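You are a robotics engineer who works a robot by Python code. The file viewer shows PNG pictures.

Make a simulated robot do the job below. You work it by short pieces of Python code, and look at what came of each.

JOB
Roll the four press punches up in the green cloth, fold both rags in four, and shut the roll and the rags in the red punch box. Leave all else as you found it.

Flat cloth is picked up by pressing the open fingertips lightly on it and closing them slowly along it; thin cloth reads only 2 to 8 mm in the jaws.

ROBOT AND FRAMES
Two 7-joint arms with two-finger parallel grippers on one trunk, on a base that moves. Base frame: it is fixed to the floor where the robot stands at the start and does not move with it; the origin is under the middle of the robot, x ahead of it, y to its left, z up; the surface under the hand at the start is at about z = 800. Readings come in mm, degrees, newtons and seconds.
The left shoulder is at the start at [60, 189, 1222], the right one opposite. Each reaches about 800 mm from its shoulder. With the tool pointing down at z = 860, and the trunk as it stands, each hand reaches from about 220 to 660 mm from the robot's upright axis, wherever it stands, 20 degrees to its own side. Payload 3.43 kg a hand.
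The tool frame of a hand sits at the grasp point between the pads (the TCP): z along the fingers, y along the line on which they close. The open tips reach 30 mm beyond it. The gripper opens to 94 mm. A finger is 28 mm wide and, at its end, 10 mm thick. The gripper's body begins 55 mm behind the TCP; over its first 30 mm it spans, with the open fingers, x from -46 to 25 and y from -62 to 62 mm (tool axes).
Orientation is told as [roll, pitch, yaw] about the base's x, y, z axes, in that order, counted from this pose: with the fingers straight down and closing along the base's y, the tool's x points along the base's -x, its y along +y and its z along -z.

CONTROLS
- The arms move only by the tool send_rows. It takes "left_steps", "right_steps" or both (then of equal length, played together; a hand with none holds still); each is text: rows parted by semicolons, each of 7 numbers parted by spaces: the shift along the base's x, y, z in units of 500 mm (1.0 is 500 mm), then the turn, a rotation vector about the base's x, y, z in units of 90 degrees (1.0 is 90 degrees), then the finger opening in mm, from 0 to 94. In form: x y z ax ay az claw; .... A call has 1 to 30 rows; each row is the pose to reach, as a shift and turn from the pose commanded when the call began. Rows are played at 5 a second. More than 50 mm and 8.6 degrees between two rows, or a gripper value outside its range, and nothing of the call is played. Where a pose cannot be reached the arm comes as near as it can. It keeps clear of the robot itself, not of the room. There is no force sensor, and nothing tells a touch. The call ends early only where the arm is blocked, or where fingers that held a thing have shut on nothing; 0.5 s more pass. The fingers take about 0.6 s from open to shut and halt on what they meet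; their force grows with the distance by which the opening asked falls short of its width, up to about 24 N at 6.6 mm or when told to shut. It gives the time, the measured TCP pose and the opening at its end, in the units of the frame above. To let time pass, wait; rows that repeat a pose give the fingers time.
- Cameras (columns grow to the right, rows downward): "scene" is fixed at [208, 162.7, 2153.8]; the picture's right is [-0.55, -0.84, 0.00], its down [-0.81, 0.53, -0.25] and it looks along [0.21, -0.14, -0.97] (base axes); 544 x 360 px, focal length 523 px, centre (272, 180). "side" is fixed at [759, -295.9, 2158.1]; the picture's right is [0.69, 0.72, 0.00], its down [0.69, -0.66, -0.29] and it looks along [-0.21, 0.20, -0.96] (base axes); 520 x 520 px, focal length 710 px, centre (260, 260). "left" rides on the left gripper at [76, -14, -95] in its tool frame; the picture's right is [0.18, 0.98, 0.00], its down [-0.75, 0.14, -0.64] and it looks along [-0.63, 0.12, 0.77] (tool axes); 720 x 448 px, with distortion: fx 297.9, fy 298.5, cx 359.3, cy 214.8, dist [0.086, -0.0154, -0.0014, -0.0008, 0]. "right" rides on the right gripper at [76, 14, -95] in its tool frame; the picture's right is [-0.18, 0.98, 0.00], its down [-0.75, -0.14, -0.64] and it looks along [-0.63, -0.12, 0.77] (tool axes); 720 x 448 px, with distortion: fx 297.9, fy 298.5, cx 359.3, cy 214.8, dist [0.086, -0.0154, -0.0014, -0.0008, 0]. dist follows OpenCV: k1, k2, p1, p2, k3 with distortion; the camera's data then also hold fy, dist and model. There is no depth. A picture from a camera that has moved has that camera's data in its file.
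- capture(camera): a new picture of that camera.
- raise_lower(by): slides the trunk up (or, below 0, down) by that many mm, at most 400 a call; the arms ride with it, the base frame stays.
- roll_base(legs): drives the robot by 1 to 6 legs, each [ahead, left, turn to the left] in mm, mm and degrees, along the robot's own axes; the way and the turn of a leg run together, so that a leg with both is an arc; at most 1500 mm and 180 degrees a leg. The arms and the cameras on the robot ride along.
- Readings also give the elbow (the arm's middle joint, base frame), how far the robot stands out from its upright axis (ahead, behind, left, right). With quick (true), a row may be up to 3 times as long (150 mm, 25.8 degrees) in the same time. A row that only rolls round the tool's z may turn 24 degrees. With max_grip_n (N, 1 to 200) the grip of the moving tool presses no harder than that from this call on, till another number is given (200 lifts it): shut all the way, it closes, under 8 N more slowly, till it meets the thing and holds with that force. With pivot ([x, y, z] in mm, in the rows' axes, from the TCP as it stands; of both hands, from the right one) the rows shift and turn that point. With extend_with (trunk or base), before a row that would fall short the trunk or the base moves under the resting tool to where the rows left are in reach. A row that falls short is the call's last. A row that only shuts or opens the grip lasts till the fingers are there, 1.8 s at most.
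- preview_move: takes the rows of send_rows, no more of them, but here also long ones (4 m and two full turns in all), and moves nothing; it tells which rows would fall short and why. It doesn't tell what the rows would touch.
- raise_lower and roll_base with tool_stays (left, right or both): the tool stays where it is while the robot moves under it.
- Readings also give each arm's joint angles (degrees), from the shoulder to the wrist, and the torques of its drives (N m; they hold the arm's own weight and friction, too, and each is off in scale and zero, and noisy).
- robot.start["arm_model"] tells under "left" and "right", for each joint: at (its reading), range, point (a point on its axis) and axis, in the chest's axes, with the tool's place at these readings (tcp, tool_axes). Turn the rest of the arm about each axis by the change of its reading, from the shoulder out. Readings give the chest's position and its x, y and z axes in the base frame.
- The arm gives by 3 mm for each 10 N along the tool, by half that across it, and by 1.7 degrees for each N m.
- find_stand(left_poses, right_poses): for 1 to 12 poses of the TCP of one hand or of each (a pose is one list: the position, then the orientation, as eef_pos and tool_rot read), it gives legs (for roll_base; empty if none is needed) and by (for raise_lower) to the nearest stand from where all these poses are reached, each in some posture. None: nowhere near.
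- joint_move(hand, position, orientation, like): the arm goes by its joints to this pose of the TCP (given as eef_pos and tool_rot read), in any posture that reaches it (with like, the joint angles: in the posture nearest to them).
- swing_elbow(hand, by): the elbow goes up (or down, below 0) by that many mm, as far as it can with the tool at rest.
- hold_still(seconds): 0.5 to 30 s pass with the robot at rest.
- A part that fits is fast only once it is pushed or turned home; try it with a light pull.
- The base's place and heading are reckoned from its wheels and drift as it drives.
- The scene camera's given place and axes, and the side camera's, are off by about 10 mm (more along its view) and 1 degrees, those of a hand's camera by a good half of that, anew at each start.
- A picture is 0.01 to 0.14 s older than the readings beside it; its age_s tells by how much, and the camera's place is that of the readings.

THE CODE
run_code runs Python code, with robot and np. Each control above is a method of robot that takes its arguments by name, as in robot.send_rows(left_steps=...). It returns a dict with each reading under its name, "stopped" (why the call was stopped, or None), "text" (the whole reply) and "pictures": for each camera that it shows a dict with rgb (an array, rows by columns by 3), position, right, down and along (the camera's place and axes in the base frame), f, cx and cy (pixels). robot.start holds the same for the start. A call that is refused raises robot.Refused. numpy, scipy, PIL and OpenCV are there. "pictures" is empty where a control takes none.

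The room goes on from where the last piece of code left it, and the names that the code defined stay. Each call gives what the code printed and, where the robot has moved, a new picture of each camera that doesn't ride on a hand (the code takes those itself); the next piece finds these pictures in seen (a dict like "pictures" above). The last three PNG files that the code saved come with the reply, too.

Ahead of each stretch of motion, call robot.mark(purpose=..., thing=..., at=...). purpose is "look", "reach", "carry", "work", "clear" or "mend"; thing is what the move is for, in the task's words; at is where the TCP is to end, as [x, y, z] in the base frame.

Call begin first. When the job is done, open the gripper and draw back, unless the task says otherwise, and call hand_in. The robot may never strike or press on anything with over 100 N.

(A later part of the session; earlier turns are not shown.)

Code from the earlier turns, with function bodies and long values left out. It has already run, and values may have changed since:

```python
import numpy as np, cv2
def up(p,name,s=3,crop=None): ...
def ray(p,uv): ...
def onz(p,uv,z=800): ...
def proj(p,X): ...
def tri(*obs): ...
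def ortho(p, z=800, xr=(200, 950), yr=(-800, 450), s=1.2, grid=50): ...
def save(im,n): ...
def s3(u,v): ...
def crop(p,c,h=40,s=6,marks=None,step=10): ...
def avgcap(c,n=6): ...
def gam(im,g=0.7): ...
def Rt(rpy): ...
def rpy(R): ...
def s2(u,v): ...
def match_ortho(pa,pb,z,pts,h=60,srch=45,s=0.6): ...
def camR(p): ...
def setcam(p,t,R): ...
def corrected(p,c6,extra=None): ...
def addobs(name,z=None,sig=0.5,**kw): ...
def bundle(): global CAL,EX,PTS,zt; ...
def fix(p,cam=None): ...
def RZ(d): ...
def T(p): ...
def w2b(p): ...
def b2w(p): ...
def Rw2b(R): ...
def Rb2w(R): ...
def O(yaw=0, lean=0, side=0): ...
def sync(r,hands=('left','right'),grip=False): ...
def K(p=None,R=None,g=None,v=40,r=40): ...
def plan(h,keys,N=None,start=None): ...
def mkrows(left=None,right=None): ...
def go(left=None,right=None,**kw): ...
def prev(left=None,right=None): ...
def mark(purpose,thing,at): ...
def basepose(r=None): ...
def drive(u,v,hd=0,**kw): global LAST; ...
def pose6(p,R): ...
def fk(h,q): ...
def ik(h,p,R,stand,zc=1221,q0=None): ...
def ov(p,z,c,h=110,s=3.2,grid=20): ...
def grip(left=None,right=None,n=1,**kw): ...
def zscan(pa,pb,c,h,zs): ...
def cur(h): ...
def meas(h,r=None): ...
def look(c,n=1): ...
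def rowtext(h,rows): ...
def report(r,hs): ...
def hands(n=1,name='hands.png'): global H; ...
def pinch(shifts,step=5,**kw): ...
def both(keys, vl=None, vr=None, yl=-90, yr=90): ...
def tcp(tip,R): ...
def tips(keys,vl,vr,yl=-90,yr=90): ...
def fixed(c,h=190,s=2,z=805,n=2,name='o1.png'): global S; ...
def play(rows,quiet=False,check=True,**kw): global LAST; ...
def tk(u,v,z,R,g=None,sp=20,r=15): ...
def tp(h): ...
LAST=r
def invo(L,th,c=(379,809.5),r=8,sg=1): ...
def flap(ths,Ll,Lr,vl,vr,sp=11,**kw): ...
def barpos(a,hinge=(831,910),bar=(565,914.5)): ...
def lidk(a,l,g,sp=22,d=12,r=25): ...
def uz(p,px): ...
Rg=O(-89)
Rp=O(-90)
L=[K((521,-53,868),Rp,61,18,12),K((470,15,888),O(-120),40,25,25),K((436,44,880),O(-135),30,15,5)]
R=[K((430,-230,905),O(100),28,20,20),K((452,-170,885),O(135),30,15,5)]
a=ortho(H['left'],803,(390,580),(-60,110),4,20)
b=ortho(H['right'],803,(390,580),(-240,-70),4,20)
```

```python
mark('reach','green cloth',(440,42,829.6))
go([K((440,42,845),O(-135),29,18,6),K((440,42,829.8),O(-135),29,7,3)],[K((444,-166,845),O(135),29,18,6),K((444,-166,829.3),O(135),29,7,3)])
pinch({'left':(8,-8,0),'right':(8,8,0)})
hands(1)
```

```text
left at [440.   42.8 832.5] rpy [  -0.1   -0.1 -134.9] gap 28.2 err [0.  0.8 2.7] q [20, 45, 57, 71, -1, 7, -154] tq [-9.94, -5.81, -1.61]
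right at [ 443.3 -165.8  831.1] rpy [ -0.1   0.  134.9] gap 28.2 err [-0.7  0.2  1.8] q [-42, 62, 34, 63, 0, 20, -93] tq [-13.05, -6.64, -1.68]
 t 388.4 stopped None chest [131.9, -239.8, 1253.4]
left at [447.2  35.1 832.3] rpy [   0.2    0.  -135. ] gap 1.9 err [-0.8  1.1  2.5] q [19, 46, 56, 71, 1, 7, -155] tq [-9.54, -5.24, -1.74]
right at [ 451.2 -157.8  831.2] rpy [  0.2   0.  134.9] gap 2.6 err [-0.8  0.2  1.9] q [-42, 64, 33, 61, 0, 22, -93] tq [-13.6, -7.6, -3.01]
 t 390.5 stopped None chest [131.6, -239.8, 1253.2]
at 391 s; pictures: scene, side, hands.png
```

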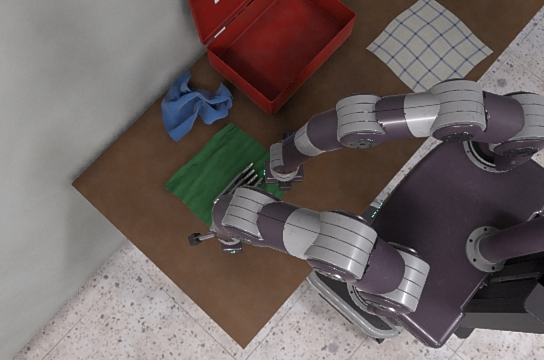

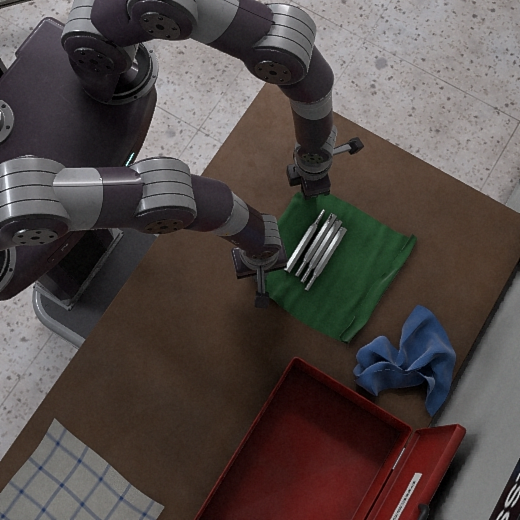

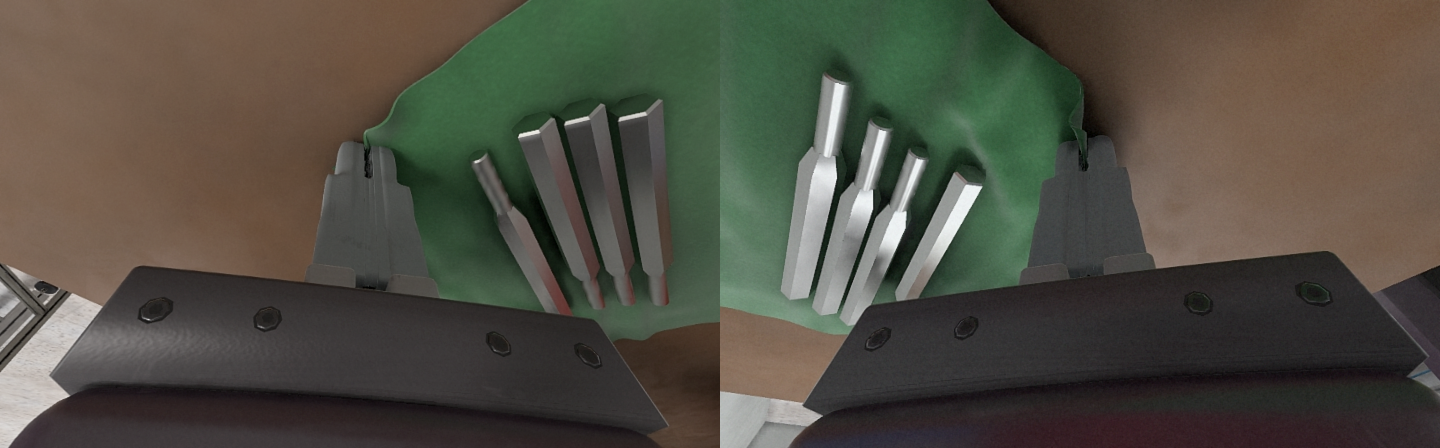

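```python
A=[];B=[]
for th in [15,40,65,90,115,140,160,175]:
    ex=10*max(0,(th-70)/105)
    u,z=invo(49+ex*0.6,th,c=(497+ex*0.5,810.5),r=8.5);A.append(tk(u,34,max(z,822 if th>100 else 0),O(-135+th*90/175),0,11,8))
    u2,z2=invo(45+ex*0.9,th,c=(497+ex*0.5,810.5),r=8.5);B.append(tk(u2,-158,max(z2,821 if th>100 else 0),O(135-th*90/175),0,11,8))
    print(th,round(u),round(z),round(u2),round(z2))
r=prev(A,B)
mark('work','green cloth',A[-1]['p'])
go(A,B)
hands(1)
fixed((540,-65),h=170,s=2.5,z=812,n=2,name='o1.png')
```

```text
15 450 814 453 813
40 459 832 462 829
65 473 843 474 839
90 489 847 489 844
115 506 845 505 843
140 520 838 518 836
160 527 829 526 828
175 530 821 529 821
13 rows: every row is in reach
left at [529.   34.9 851.7] rpy [ -0.2   0.  -45.1] gap 1.9 err [-1.2  0.9 -0.3] q [15, 53, 44, 62, 0, 21, -60] tq [-13.73, -8.99, -3.33]
right at [ 528.5 -158.   851.6] rpy [ 0.   0.  44.8] gap 2.6 err [-0.7 -0.   0.2] q [-36, 72, 23, 50, 0, 35, -9] tq [-15.89, -9.29, -4.05]
 t 393.6 stopped None chest [133.3, -239.0, 1253.1]
at 394 s; pictures: scene, side, hands.png, o1.png
```

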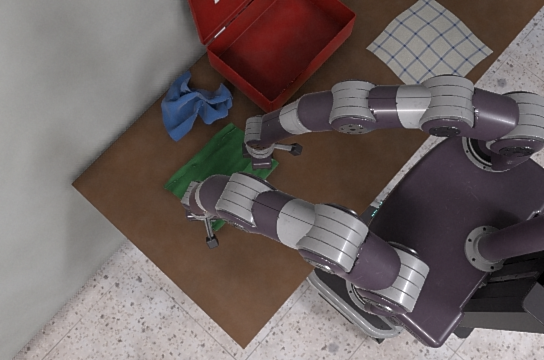

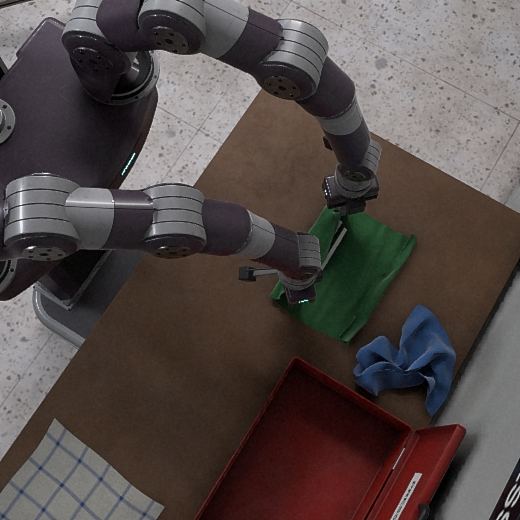

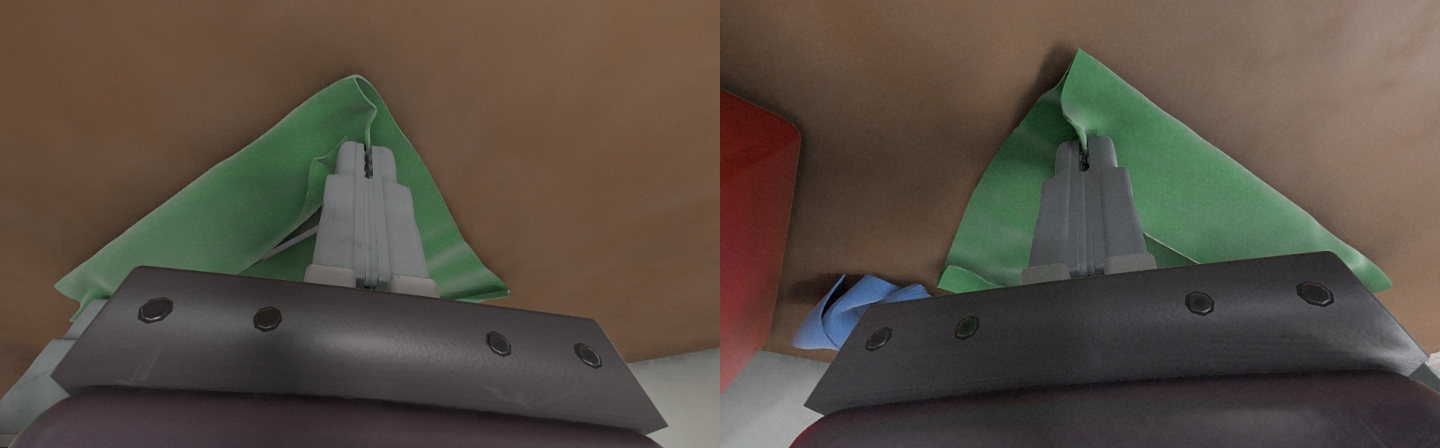

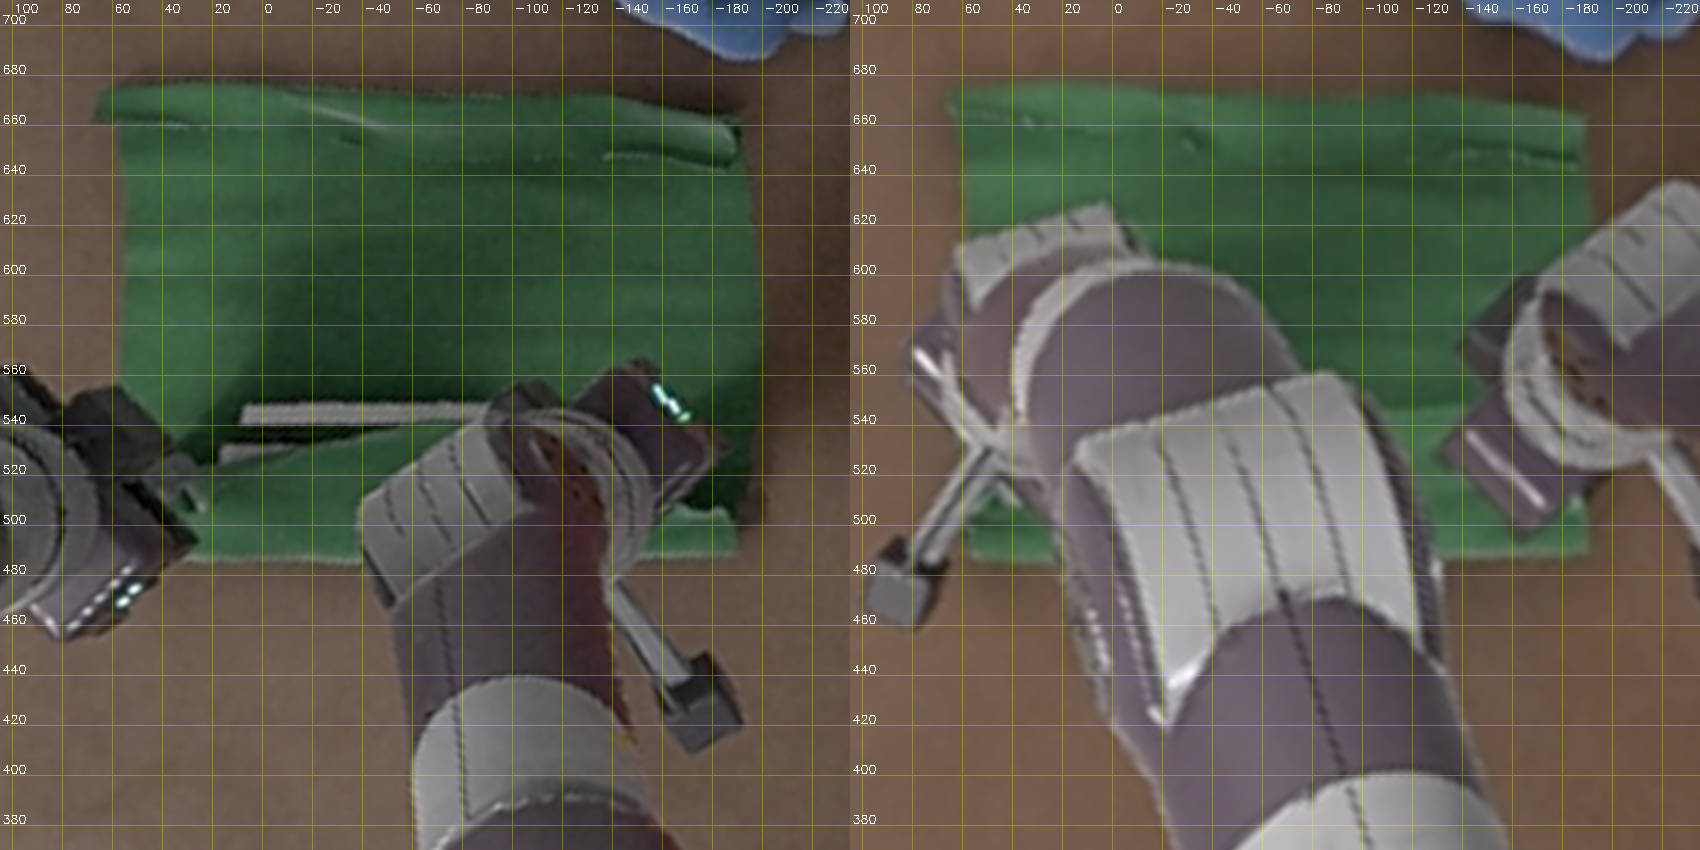

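```python
mark('clear','green cloth',(590,5,905))
A=[tk(531,34,821,O(-45),14,3,0),tk(535,36,821,O(-45),22,4,0),tk(552,40,822,O(-45),24,9,6),tk(572,30,850,O(-65),28,18,15),tk(590,5,875,O(-90),34,18,5)]
B=[tk(530,-158,821,O(45),14,3,0),tk(534,-160,821,O(45),22,4,0),tk(551,-164,822,O(45),24,9,6),tk(572,-185,850,O(65),28,18,15),tk(590,-212,875,O(90),34,18,5)]
r=prev(A,B)
go(A,B)
mark('reach','green cloth',(652,50,905))
drive(135,-215)
hands(2)
fixed((560,-65),h=170,s=2.5,z=808,n=2,name='o1.png')
a=ortho(H['left'],806,(470,720),(-80,110),3.5,20)
b=ortho(H['right'],806,(470,720),(-240,-50),3.5,20)
save(gam(np.hstack([a,b]),.8),'c.png')
```

```text
11 rows: every row is in reach
left at [589.6   6.1 904.5] rpy [  0.    0.  -89.9] gap 33.9 err [-0.4  1.1 -0.5] q [10, 53, 36, 58, 0, 32, -100] tq [-15.38, -9.59, -4.56]
right at [ 589.6 -211.7  905.3] rpy [ 0.   0.1 90. ] gap 33.6 err [-0.4  0.3  0.3] q [-27, 68, 20, 50, 0, 42, -63] tq [-16.04, -9.49, -4.43]
 t 396.4 stopped None chest [133.9, -239.1, 1253.1]
base (array([ 136.9, -216.2]), np.float64(0.25)) None
left at [652.9  52.6 904.8] rpy [  0.1  -0.  -89.7] gap 33.9 err [0. 0. 0.] q [10, 52, 36, 59, 0, 32, -99] tq [-14.76, -9.58, -4.73]
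right at [ 653.7 -164.6  905.8] rpy [ 0.   0.1 90.1] gap 33.6 err [0. 0. 0.] q [-27, 68, 20, 50, 0, 42, -63] tq [-16.17, -9.64, -4.56]
 t 398.1 stopped None chest [184.5, -178.4, 1253.2]
at 398 s; pictures: scene, side, hands.png, o1.png, c.png
```

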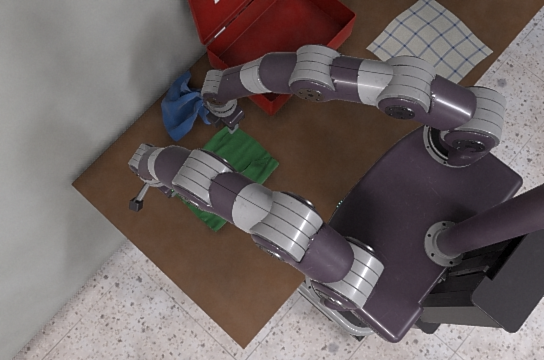

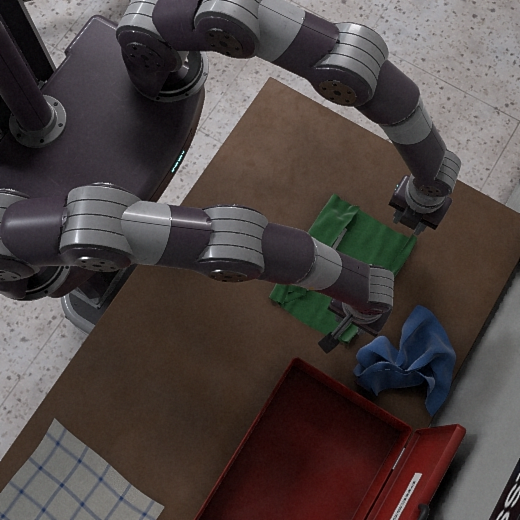

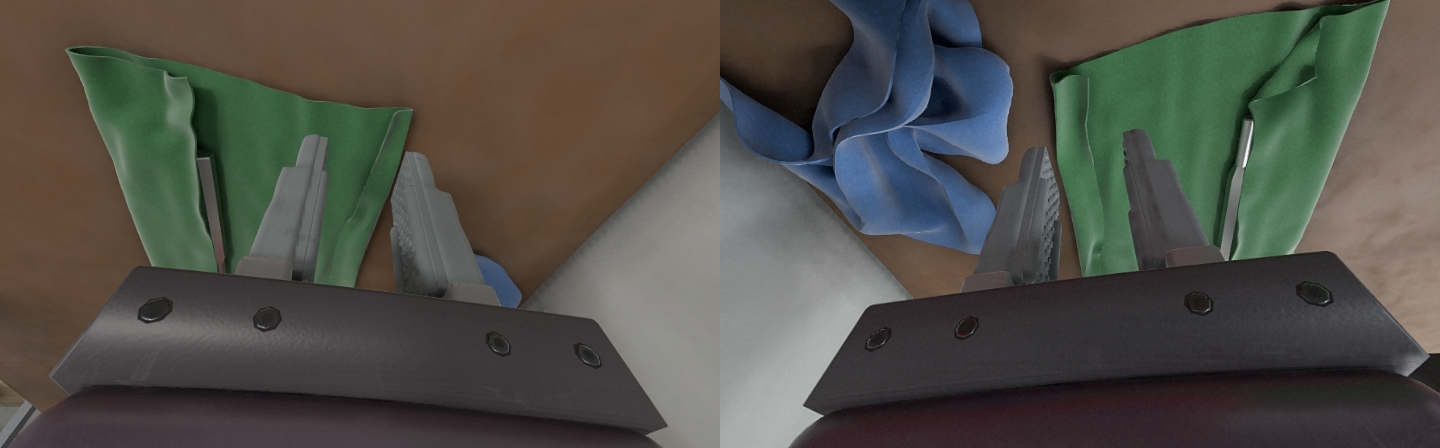

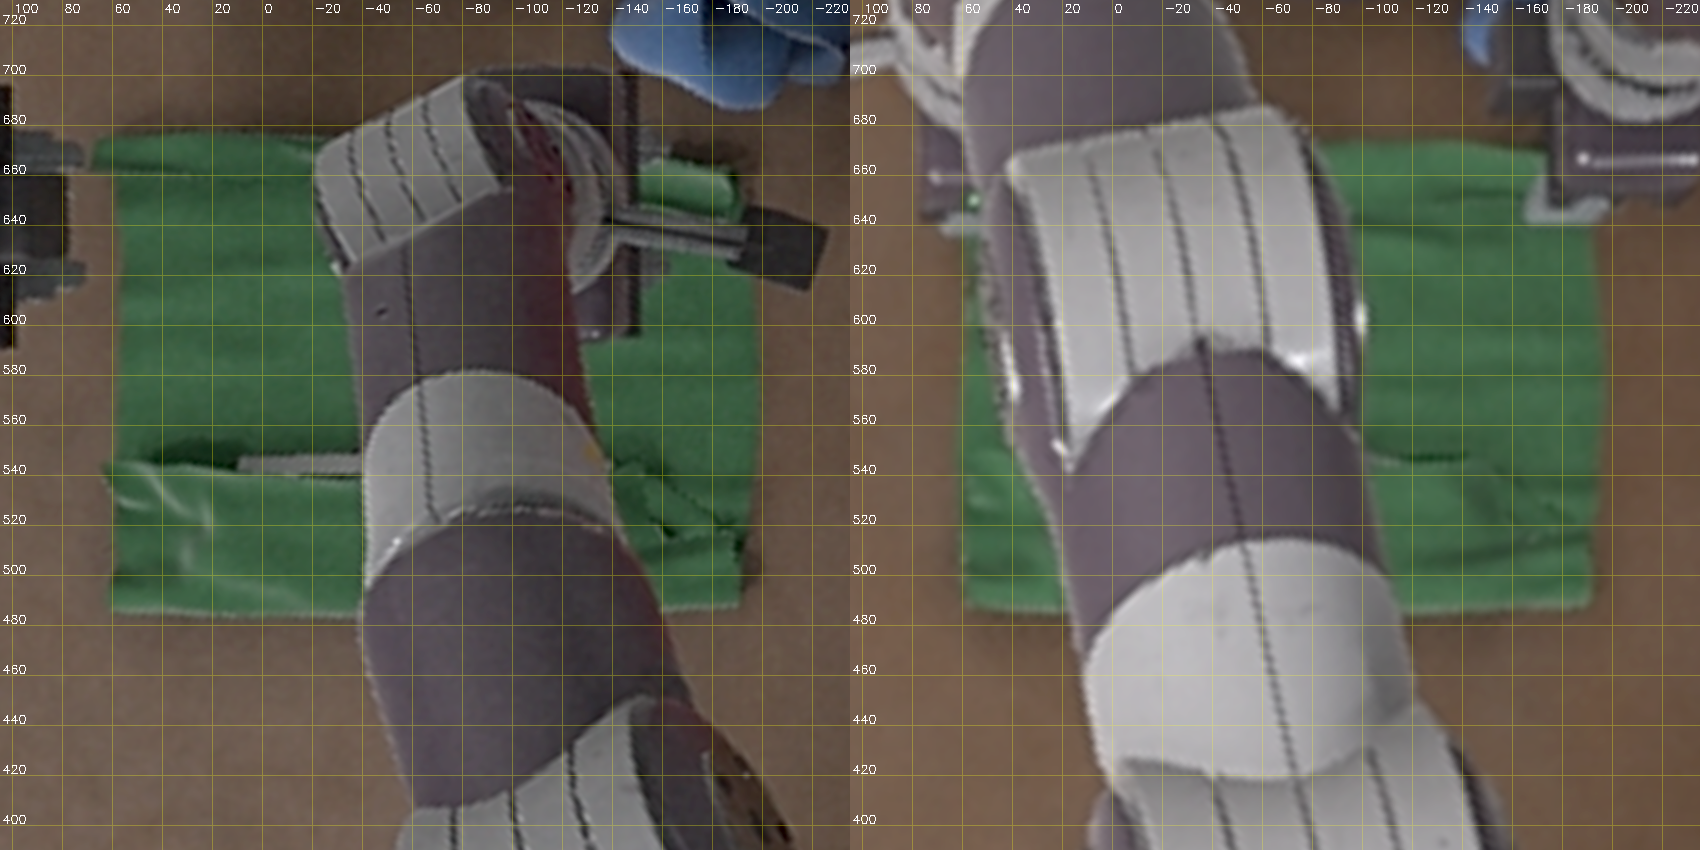

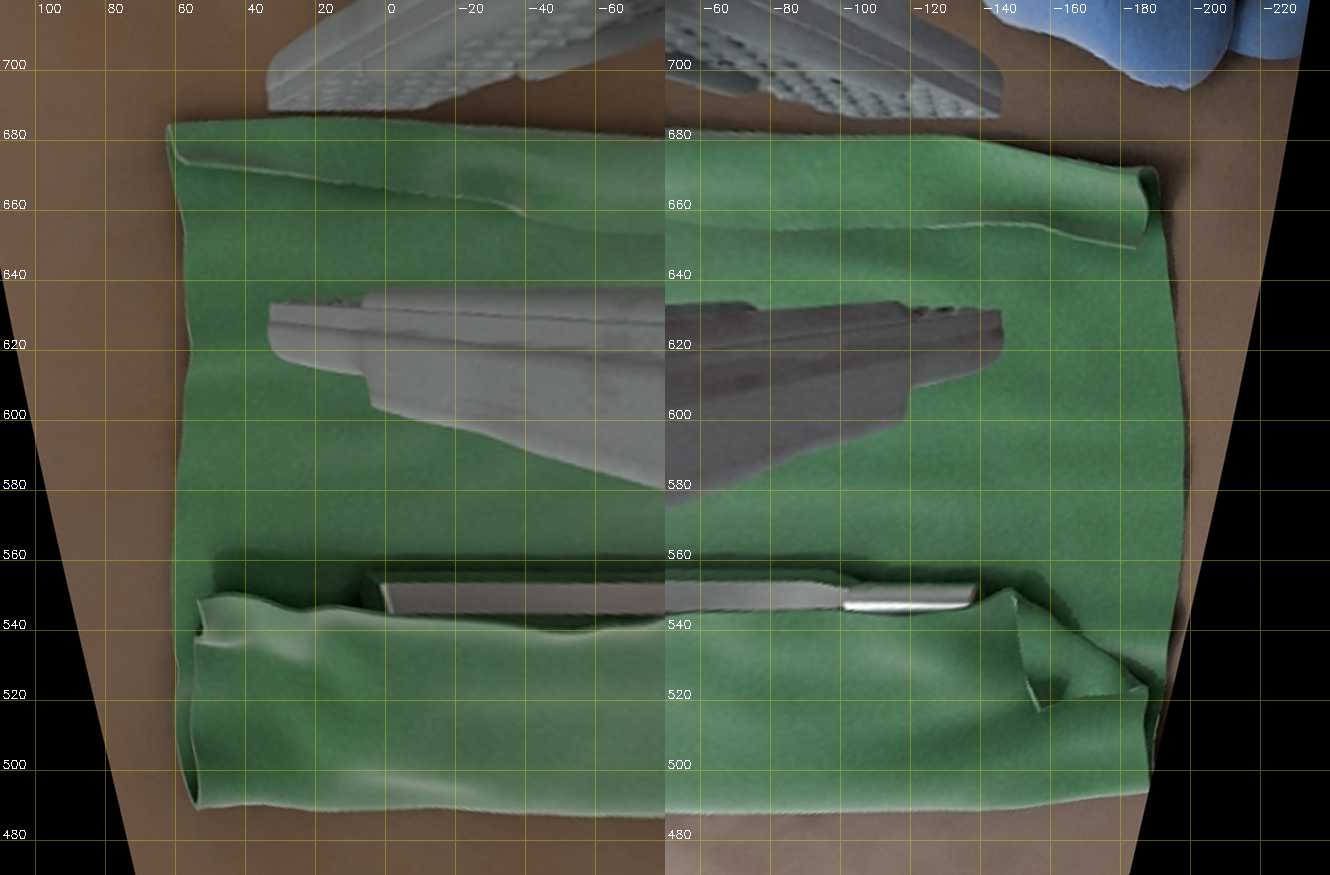

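```python
mark('reach','green cloth',(677,40,830.3))
A=[K((675,41,850),O(-90),29,20,10),K((677,40,830.3),O(-90),29,8,3)]
B=[K((662,-166,850),O(90),34,20,10),K((663,-166,829.8),O(90),34,8,3)]
r=prev(A,B);go(A,B)
pinch({'left':(-10,0,0),'right':(-10,0,0)},step=6)
hands(1)
```

```text
7 rows: every row is in reach
left at [677.6  40.1 831.3] rpy [  0.    0.3 -89.7] gap 30.1 err [0.6 0.1 1. ] q [8, 72, 29, 44, -1, 35, -97] tq [-14.6, -8.55, -4.55]
right at [ 663.3 -165.1  830.5] rpy [ 0.   0.2 90.2] gap 33.3 err [0.3 0.9 0.7] q [-27, 87, 13, 36, 0, 44, -63] tq [-15.36, -8.97, -4.37]
 t 399.9 stopped None chest [184.0, -178.7, 1253.4]
left at [668.6  40.2 831.4] rpy [  0.1   0.1 -90. ] gap 7.7 err [1.6 0.2 1.1] q [8, 70, 31, 46, 0, 32, -98] tq [-14.67, -7.99, -3.49]
right at [ 654.6 -165.6  830.7] rpy [ 0.1  0.2 90.1] gap 3.2 err [1.6 0.4 0.9] q [-27, 84, 16, 39, 0, 42, -63] tq [-14.92, -7.78, -3.33]
 t 401.9 stopped None chest [184.5, -178.5, 1253.2]
at 402 s; pictures: scene, side, hands.png
```

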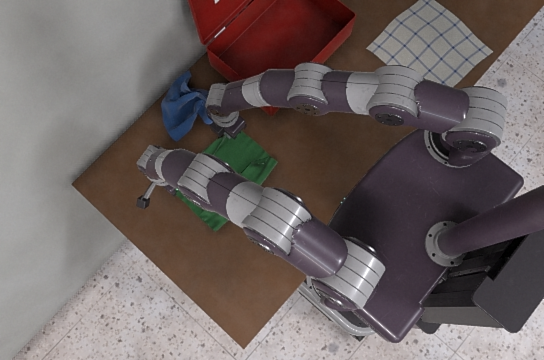

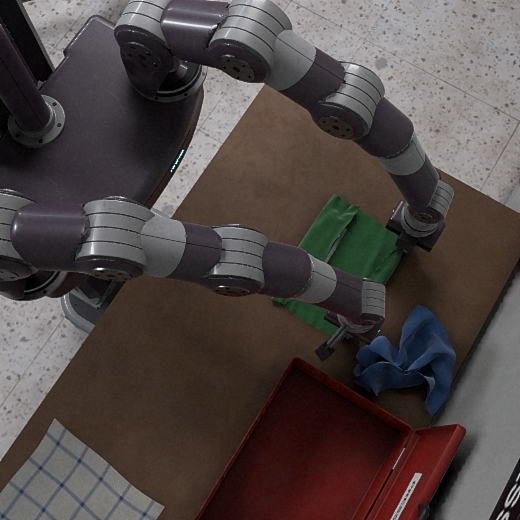

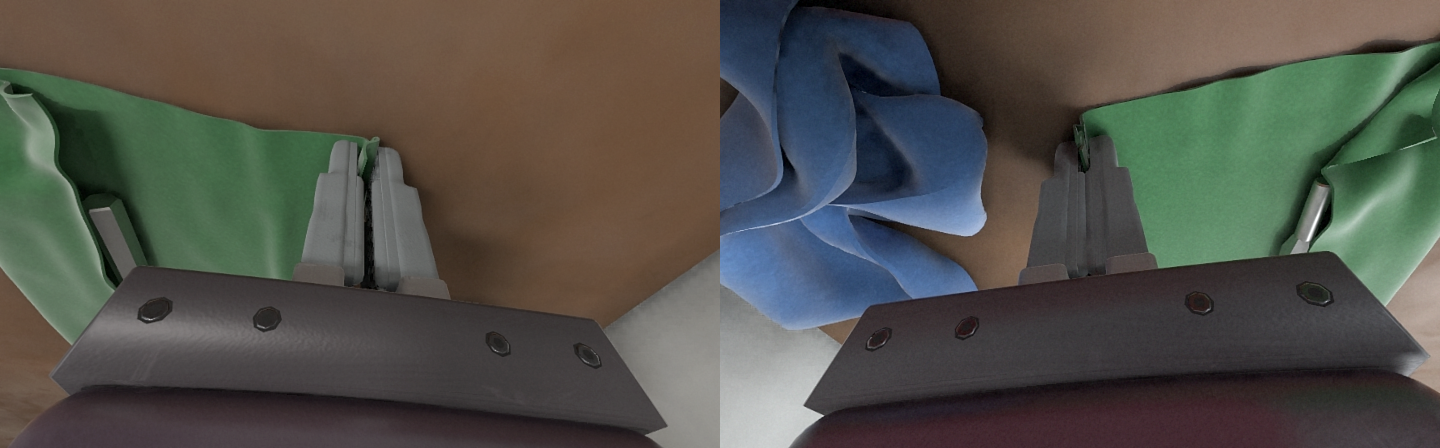

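```python
A=[];B=[]
for th in [8,25,45,65,90,115,135,155,170,180]:
    ex=5*max(0,(th-100)/80)-2*np.sin(np.radians(th))
    u,z=invo(113+ex,th,c=(551,810.5),r=8.5,sg=-1);A.append(tk(u,40,max(z,823 if th>100 else 0),O(-90),0,18,12))
    u2,z2=invo(102+ex,th,c=(551,810.5),r=8.5,sg=-1);B.append(tk(u2,-166,max(z2,823 if th>100 else 0),O(90),0,18,12))
    print(th,round(u),round(z),round(u2),round(z2))
A.append(tk(462,40,810,O(-90),0,7,3));B.append(tk(473,-166,810,O(90),0,7,3))
r=prev(A,B)
mark('work','green cloth',A[-1]['p'])
go(A,B)
hands(1)
fixed((520,-65),h=170,s=2.5,z=815,n=2,name='o1.png')
```

```text
8 663 818 652 816
25 653 849 643 844
45 631 879 623 871
65 602 899 597 889
90 560 908 560 897
115 519 900 523 890
135 491 883 499 875
155 471 857 481 853
170 462 835 473 833
180 460 819 471 819
20 rows: every row is in reach
left at [462.2  40.1 839.5] rpy [ -0.3   0.1 -90.1] gap 7.7 err [ 0.2  0.1 -0.5] q [14, 33, 71, 75, -8, 1, -96] tq [-10.29, -6.87, -0.97]
right at [ 473.  -166.   839.4] rpy [ 0.2  0.1 90.1] gap 3.2 err [ 0.  -0.  -0.6] q [-40, 53, 40, 77, 0, 10, -50] tq [-13.13, -7.03, -1.49]
 t 406.5 stopped None chest [183.5, -178.6, 1249.7]
at 407 s; pictures: scene, side, hands.png, o1.png
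```

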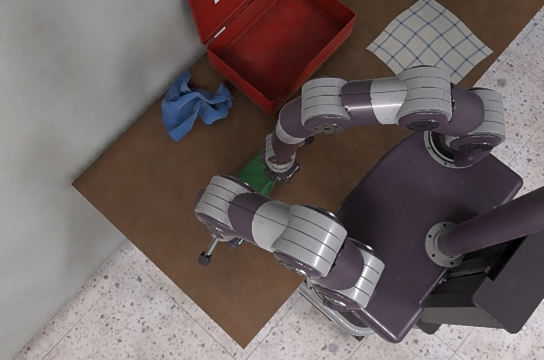

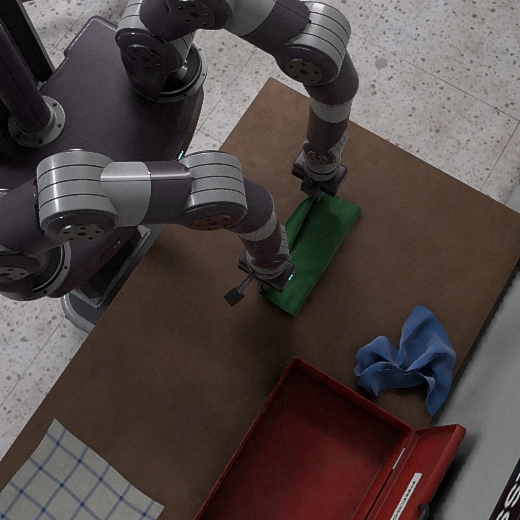

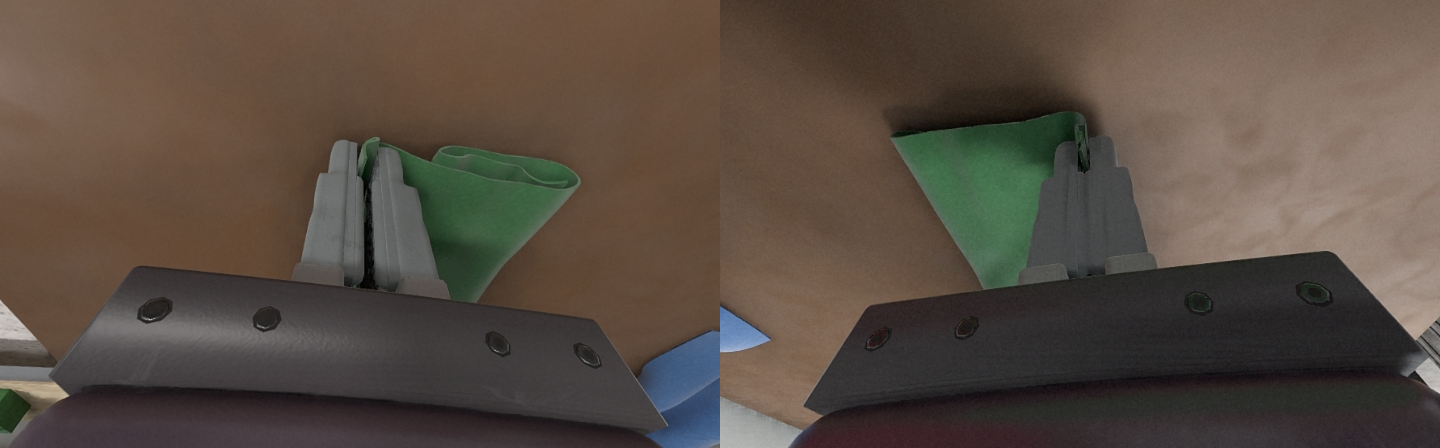

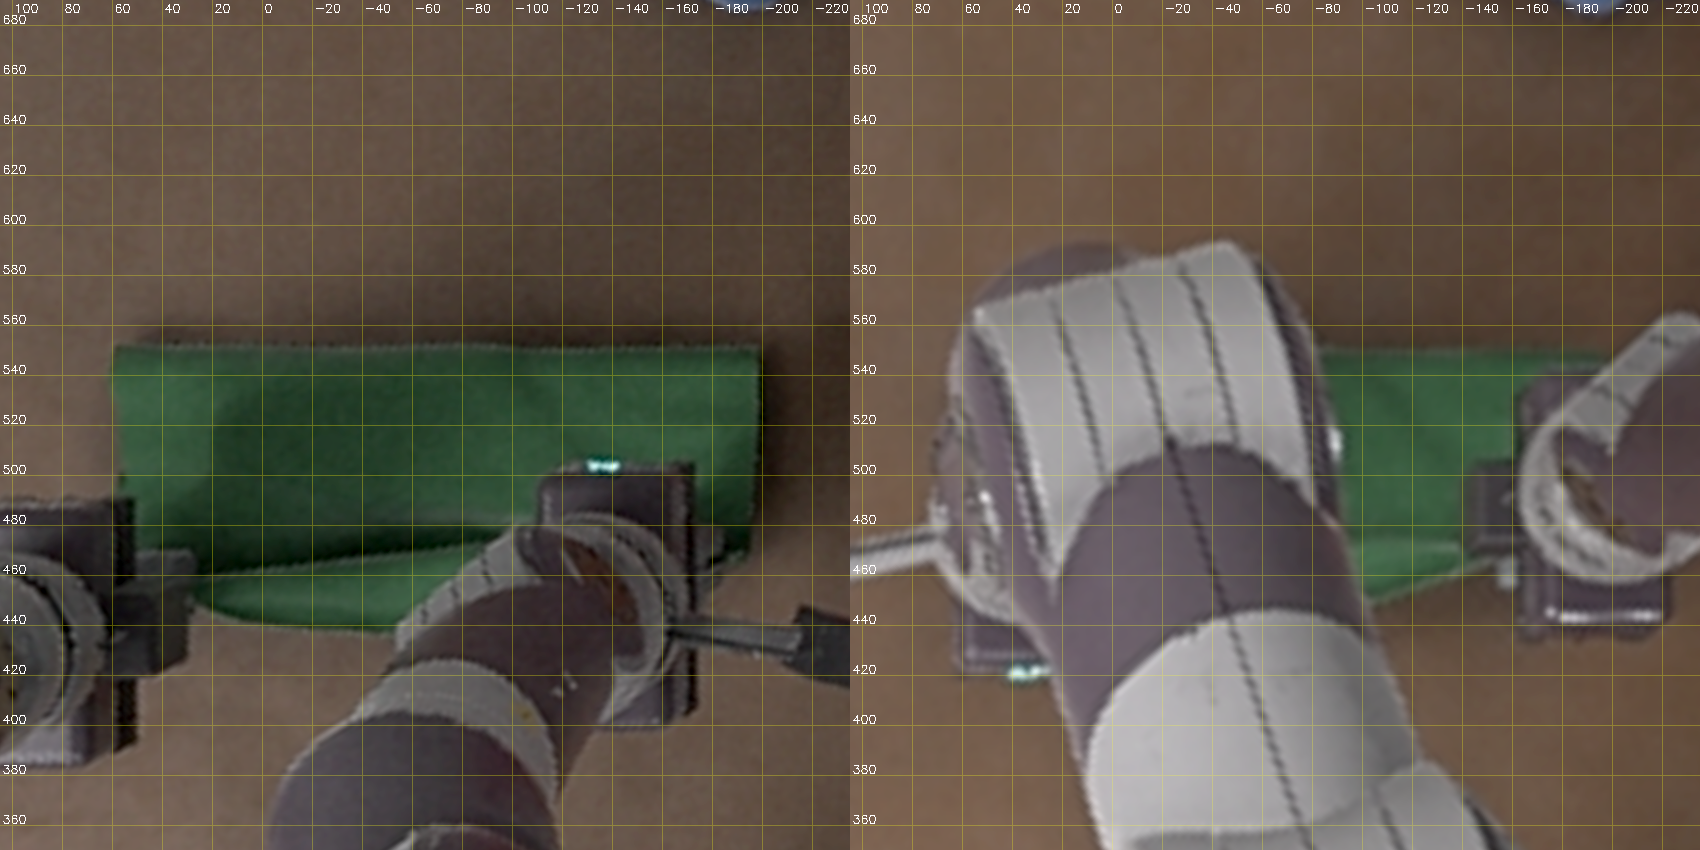

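```python
RB=O(-90,0,-32);RA=O(90,0,11)
A=[tk(461.5,40,810,O(-90),14,3,0),tk(458,40,810,O(-90),20,4,0),tk(440,40,811,O(-90),22,9,6),tk(440,45,845,O(-90,0,-6),40,18,15),tk(523,5,855,RB,88,18,5)]
B=[tk(472.5,-166,810,O(90),12,3,0),tk(469,-166,810,O(90),20,4,0),tk(449,-166,811,O(90),22,9,6),tk(452,-160,845,O(90),40,18,15),tk(523,-80,862,RA,88,18,5)]
r=prev(A,B)
r=prev(A+[tk(523,-24,810,RB,84,15,3)],B+[tk(523,-70,845,RA,88,15,3)])
r=prev(A+[tk(523,-24,834,RB,50,15,3)],B+[tk(523,-59,806,RA,50,15,3)])
print(ik('left',tcp((523,-24,810),RB),RB,(136.9,-216.2,0),1250))
```

```text
12 rows: every row is in reach
15 rows: every row is in reach
16 rows: every row is in reach
(0.0, array([  21.,   58.,   42.,   73.,   59.,   35., -169.]))
at 407 s; pictures: scene, side
```

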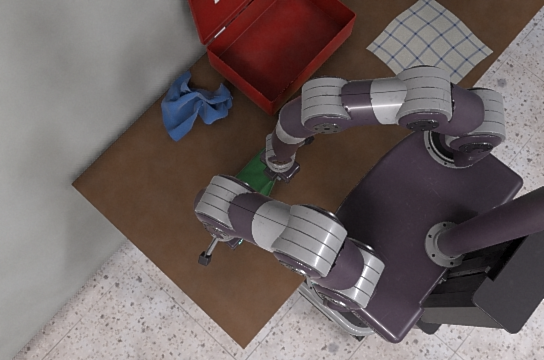

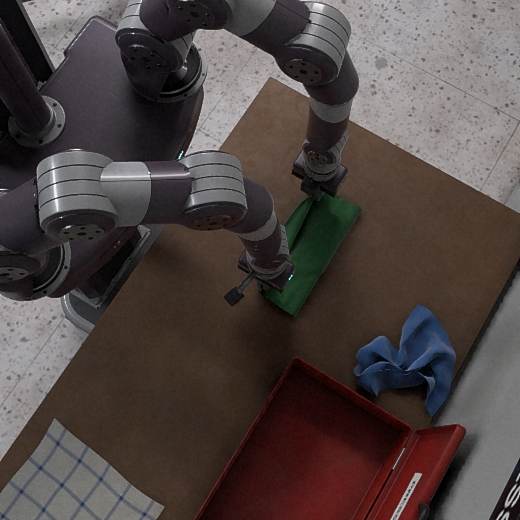

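```python
mark('reach','roll',tcp((523,-80,862),RA))
go(A,B)
hands(2)
a=ortho(H['left'],812,(420,600),(-130,90),4,20)
b=ortho(H['right'],812,(420,600),(-220,0),4,20)
save(gam(np.hstack([a,b]),.8),'c.png')
fixed((520,-65),h=170,s=2.5,z=812,n=2,name='o1.png')
```

```text
left at [522.7  21.1 880.2] rpy [  0.  -31.9 -90.1] gap 88.3 err [-0.3  0.2 -0.2] q [25, 76, -9, 111, -119, -33, 4] tq [-13.44, -6.89, -1.58]
right at [523.  -85.  891.1] rpy [  0.1 -10.8  90.2] gap 88.3 err [ 0.   0.8 -0.3] q [-40, 50, 39, 66, 25, 20, -74] tq [-14.61, -8.22, -2.97]
 t 410.2 stopped None chest [183.8, -178.1, 1249.7]
at 410 s; pictures: scene, side, hands.png, c.png, o1.png
```

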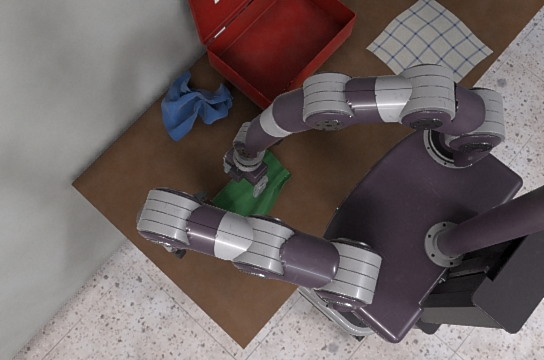

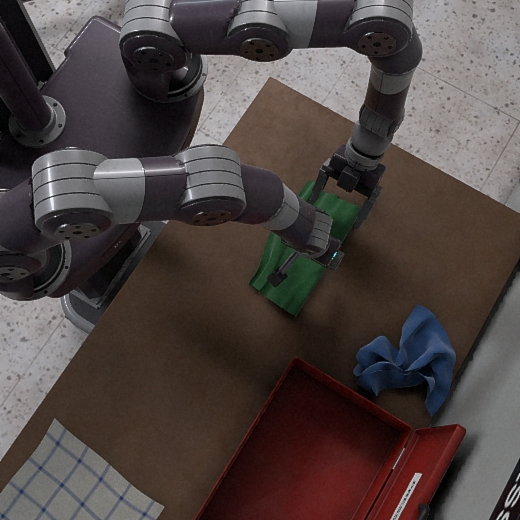

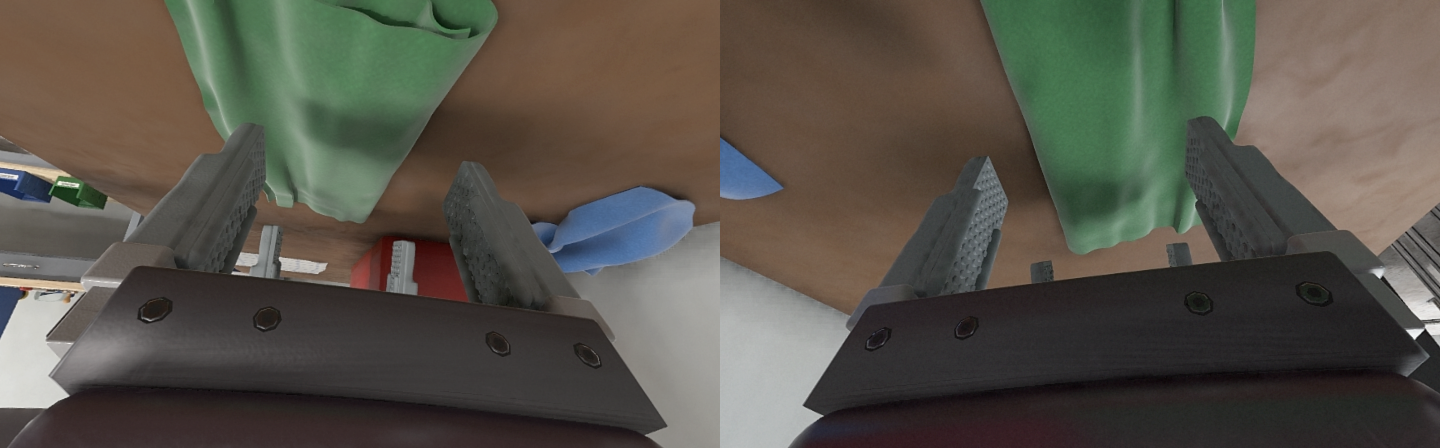

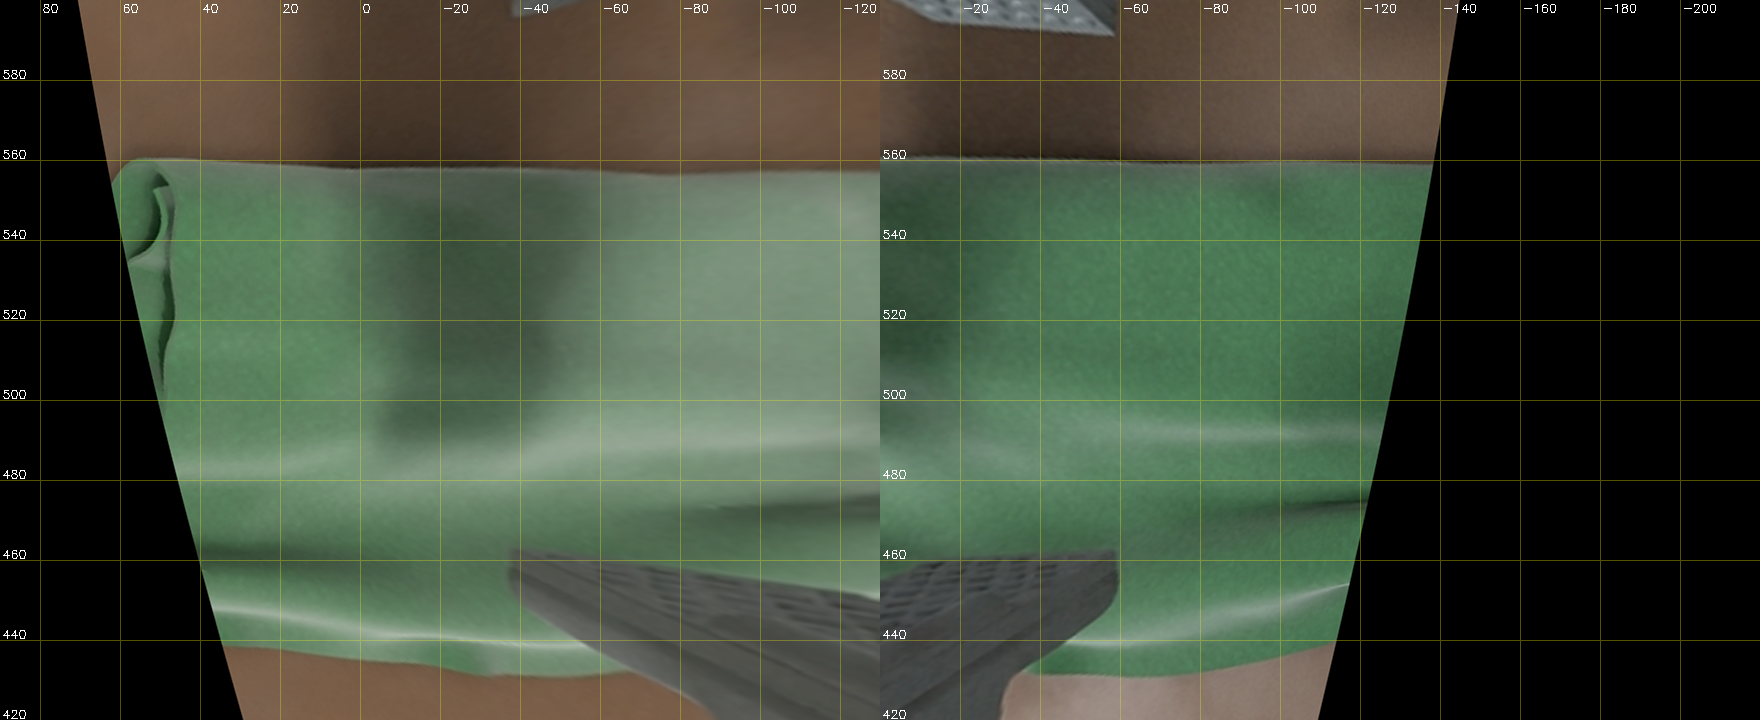

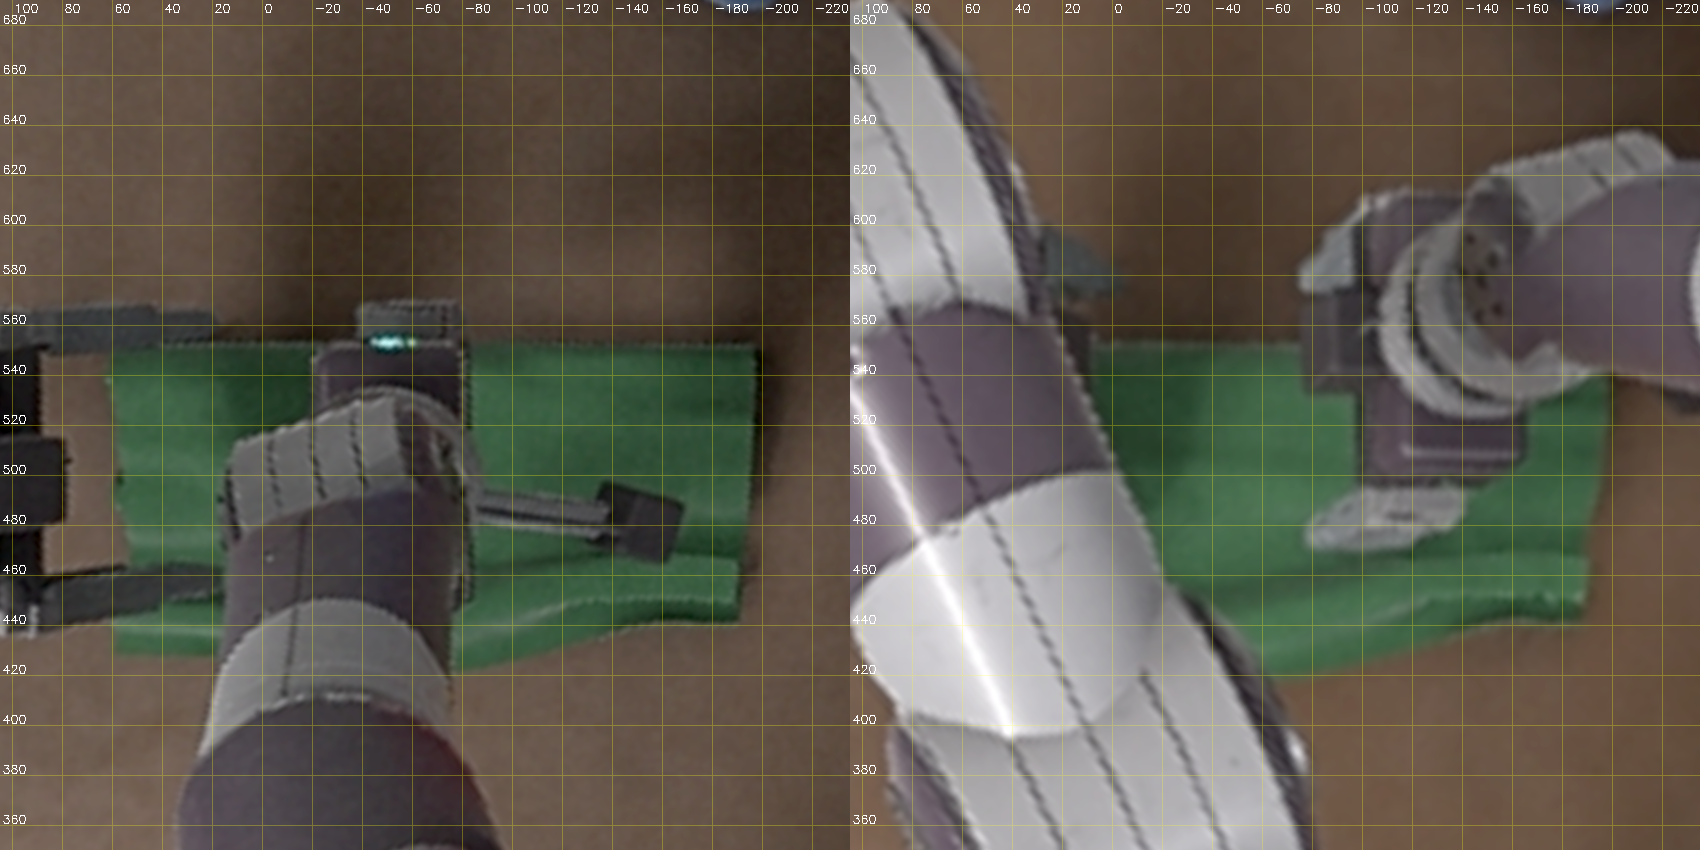

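```python
mark('reach','roll',tcp((523.5,-26,810),RB))
A=[tk(523.5,-18,828,RB,86,14,8),tk(523.5,-26,810.3,RB,86,7,3)]
B=[tk(524.5,-72,845,RA,88,8,3)]
r=prev(A,B);go(A,B)
p,R_,g=cur('left')
rows=[(p+np.array([0,0,-0.03*i]),RB,g) for i,g in enumerate([76,70,65,60,56,52,52])]
play({'left':rows})
hands(1)
```

```text
7 rows: every row is in reach
left at [524.2 -10.2 836.3] rpy [ -0.1 -32.  -90. ] gap 85.1 err [ 0.7 -0.1  0.6] q [21, 82, -7, 106, -109, -32, -2] tq [-14.0, -6.37, -1.19]
right at [524.9 -77.5 873.9] rpy [  0.1 -10.8  90.2] gap 88.3 err [ 0.4  0.2 -0.5] q [-40, 55, 37, 63, 25, 20, -73] tq [-14.31, -8.6, -3.65]
 t 412.1 stopped None chest [183.7, -178.2, 1249.7]
left at [524.3  -9.6 835.9] rpy [ -0.5 -32.  -89.9] gap 51.2 err [0.8 0.5 0.3] q [21, 82, -7, 106, -110, -32, -1] tq [-14.14, -6.6, -0.89]
 t 419.2 stopped None chest [183.9, -178.1, 1249.7]
at 419 s; pictures: scene, side, hands.png
```

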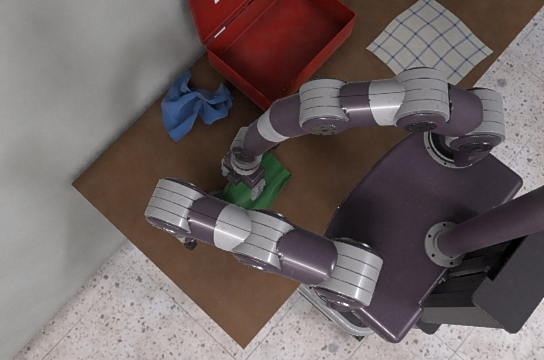

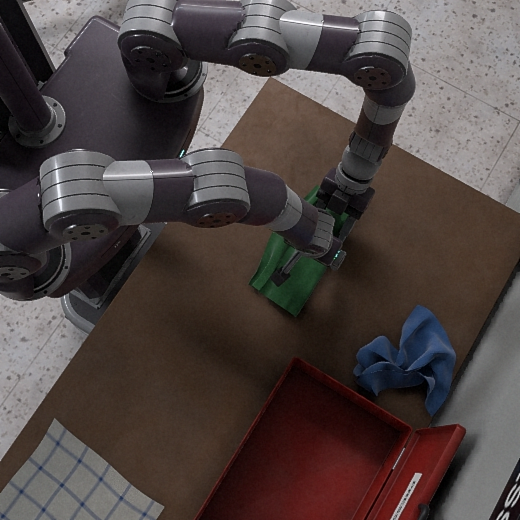

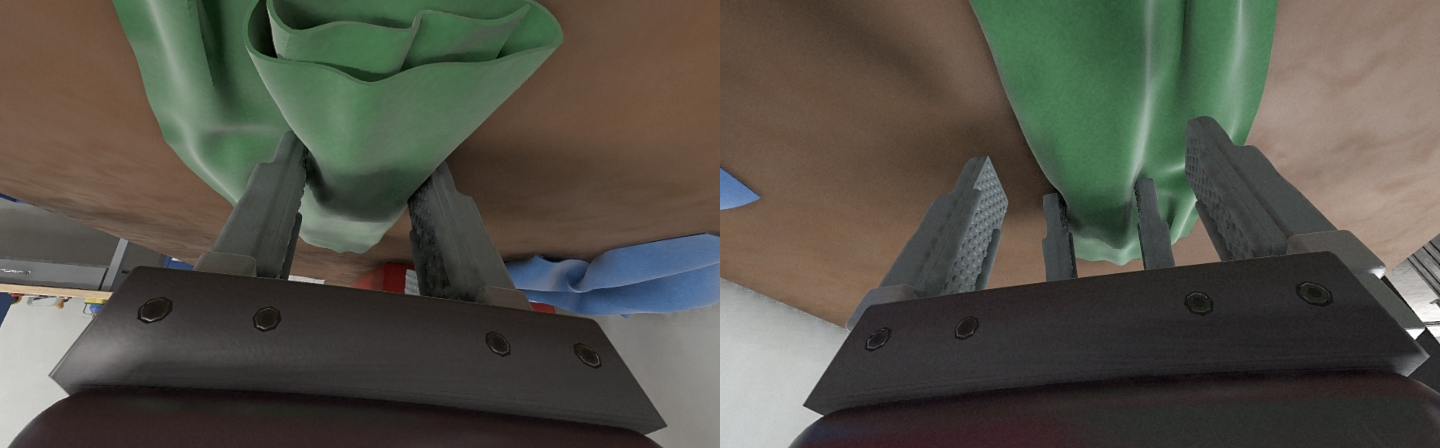

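```python
def corners(h,g=None):
    r=LAST;p=meas(h);R=Rb2w(Rt(r[h+'_tool_rot']));g=g or r[h+'_finger_gap']
    return np.array([p+R@np.array([sx*14,sy*(g/2+t),30]) for sy in(-1,1) for sx in(-1,1) for t in (0,10)])
C=corners('left');print(C.round(1))
save(np.hstack([gam(crop(H['left'],(370,140),(140,140),3,marks=proj(H['left'],C)),.75),gam(crop(H['right'],(385,200),(84,84),5,marks=proj(H['right'],C)),.75)]),'c.png')
```

```text
[[498.4 -37.3 818.1]
 [488.4 -37.3 818.1]
 [498.4 -13.6 803.2]
 [488.4 -13.5 803.3]
 [549.6 -37.5 817.7]
 [559.6 -37.5 817.6]
 [549.6 -13.8 802.9]
 [559.6 -13.8 802.8]]
at 419 s; pictures: c.png
```

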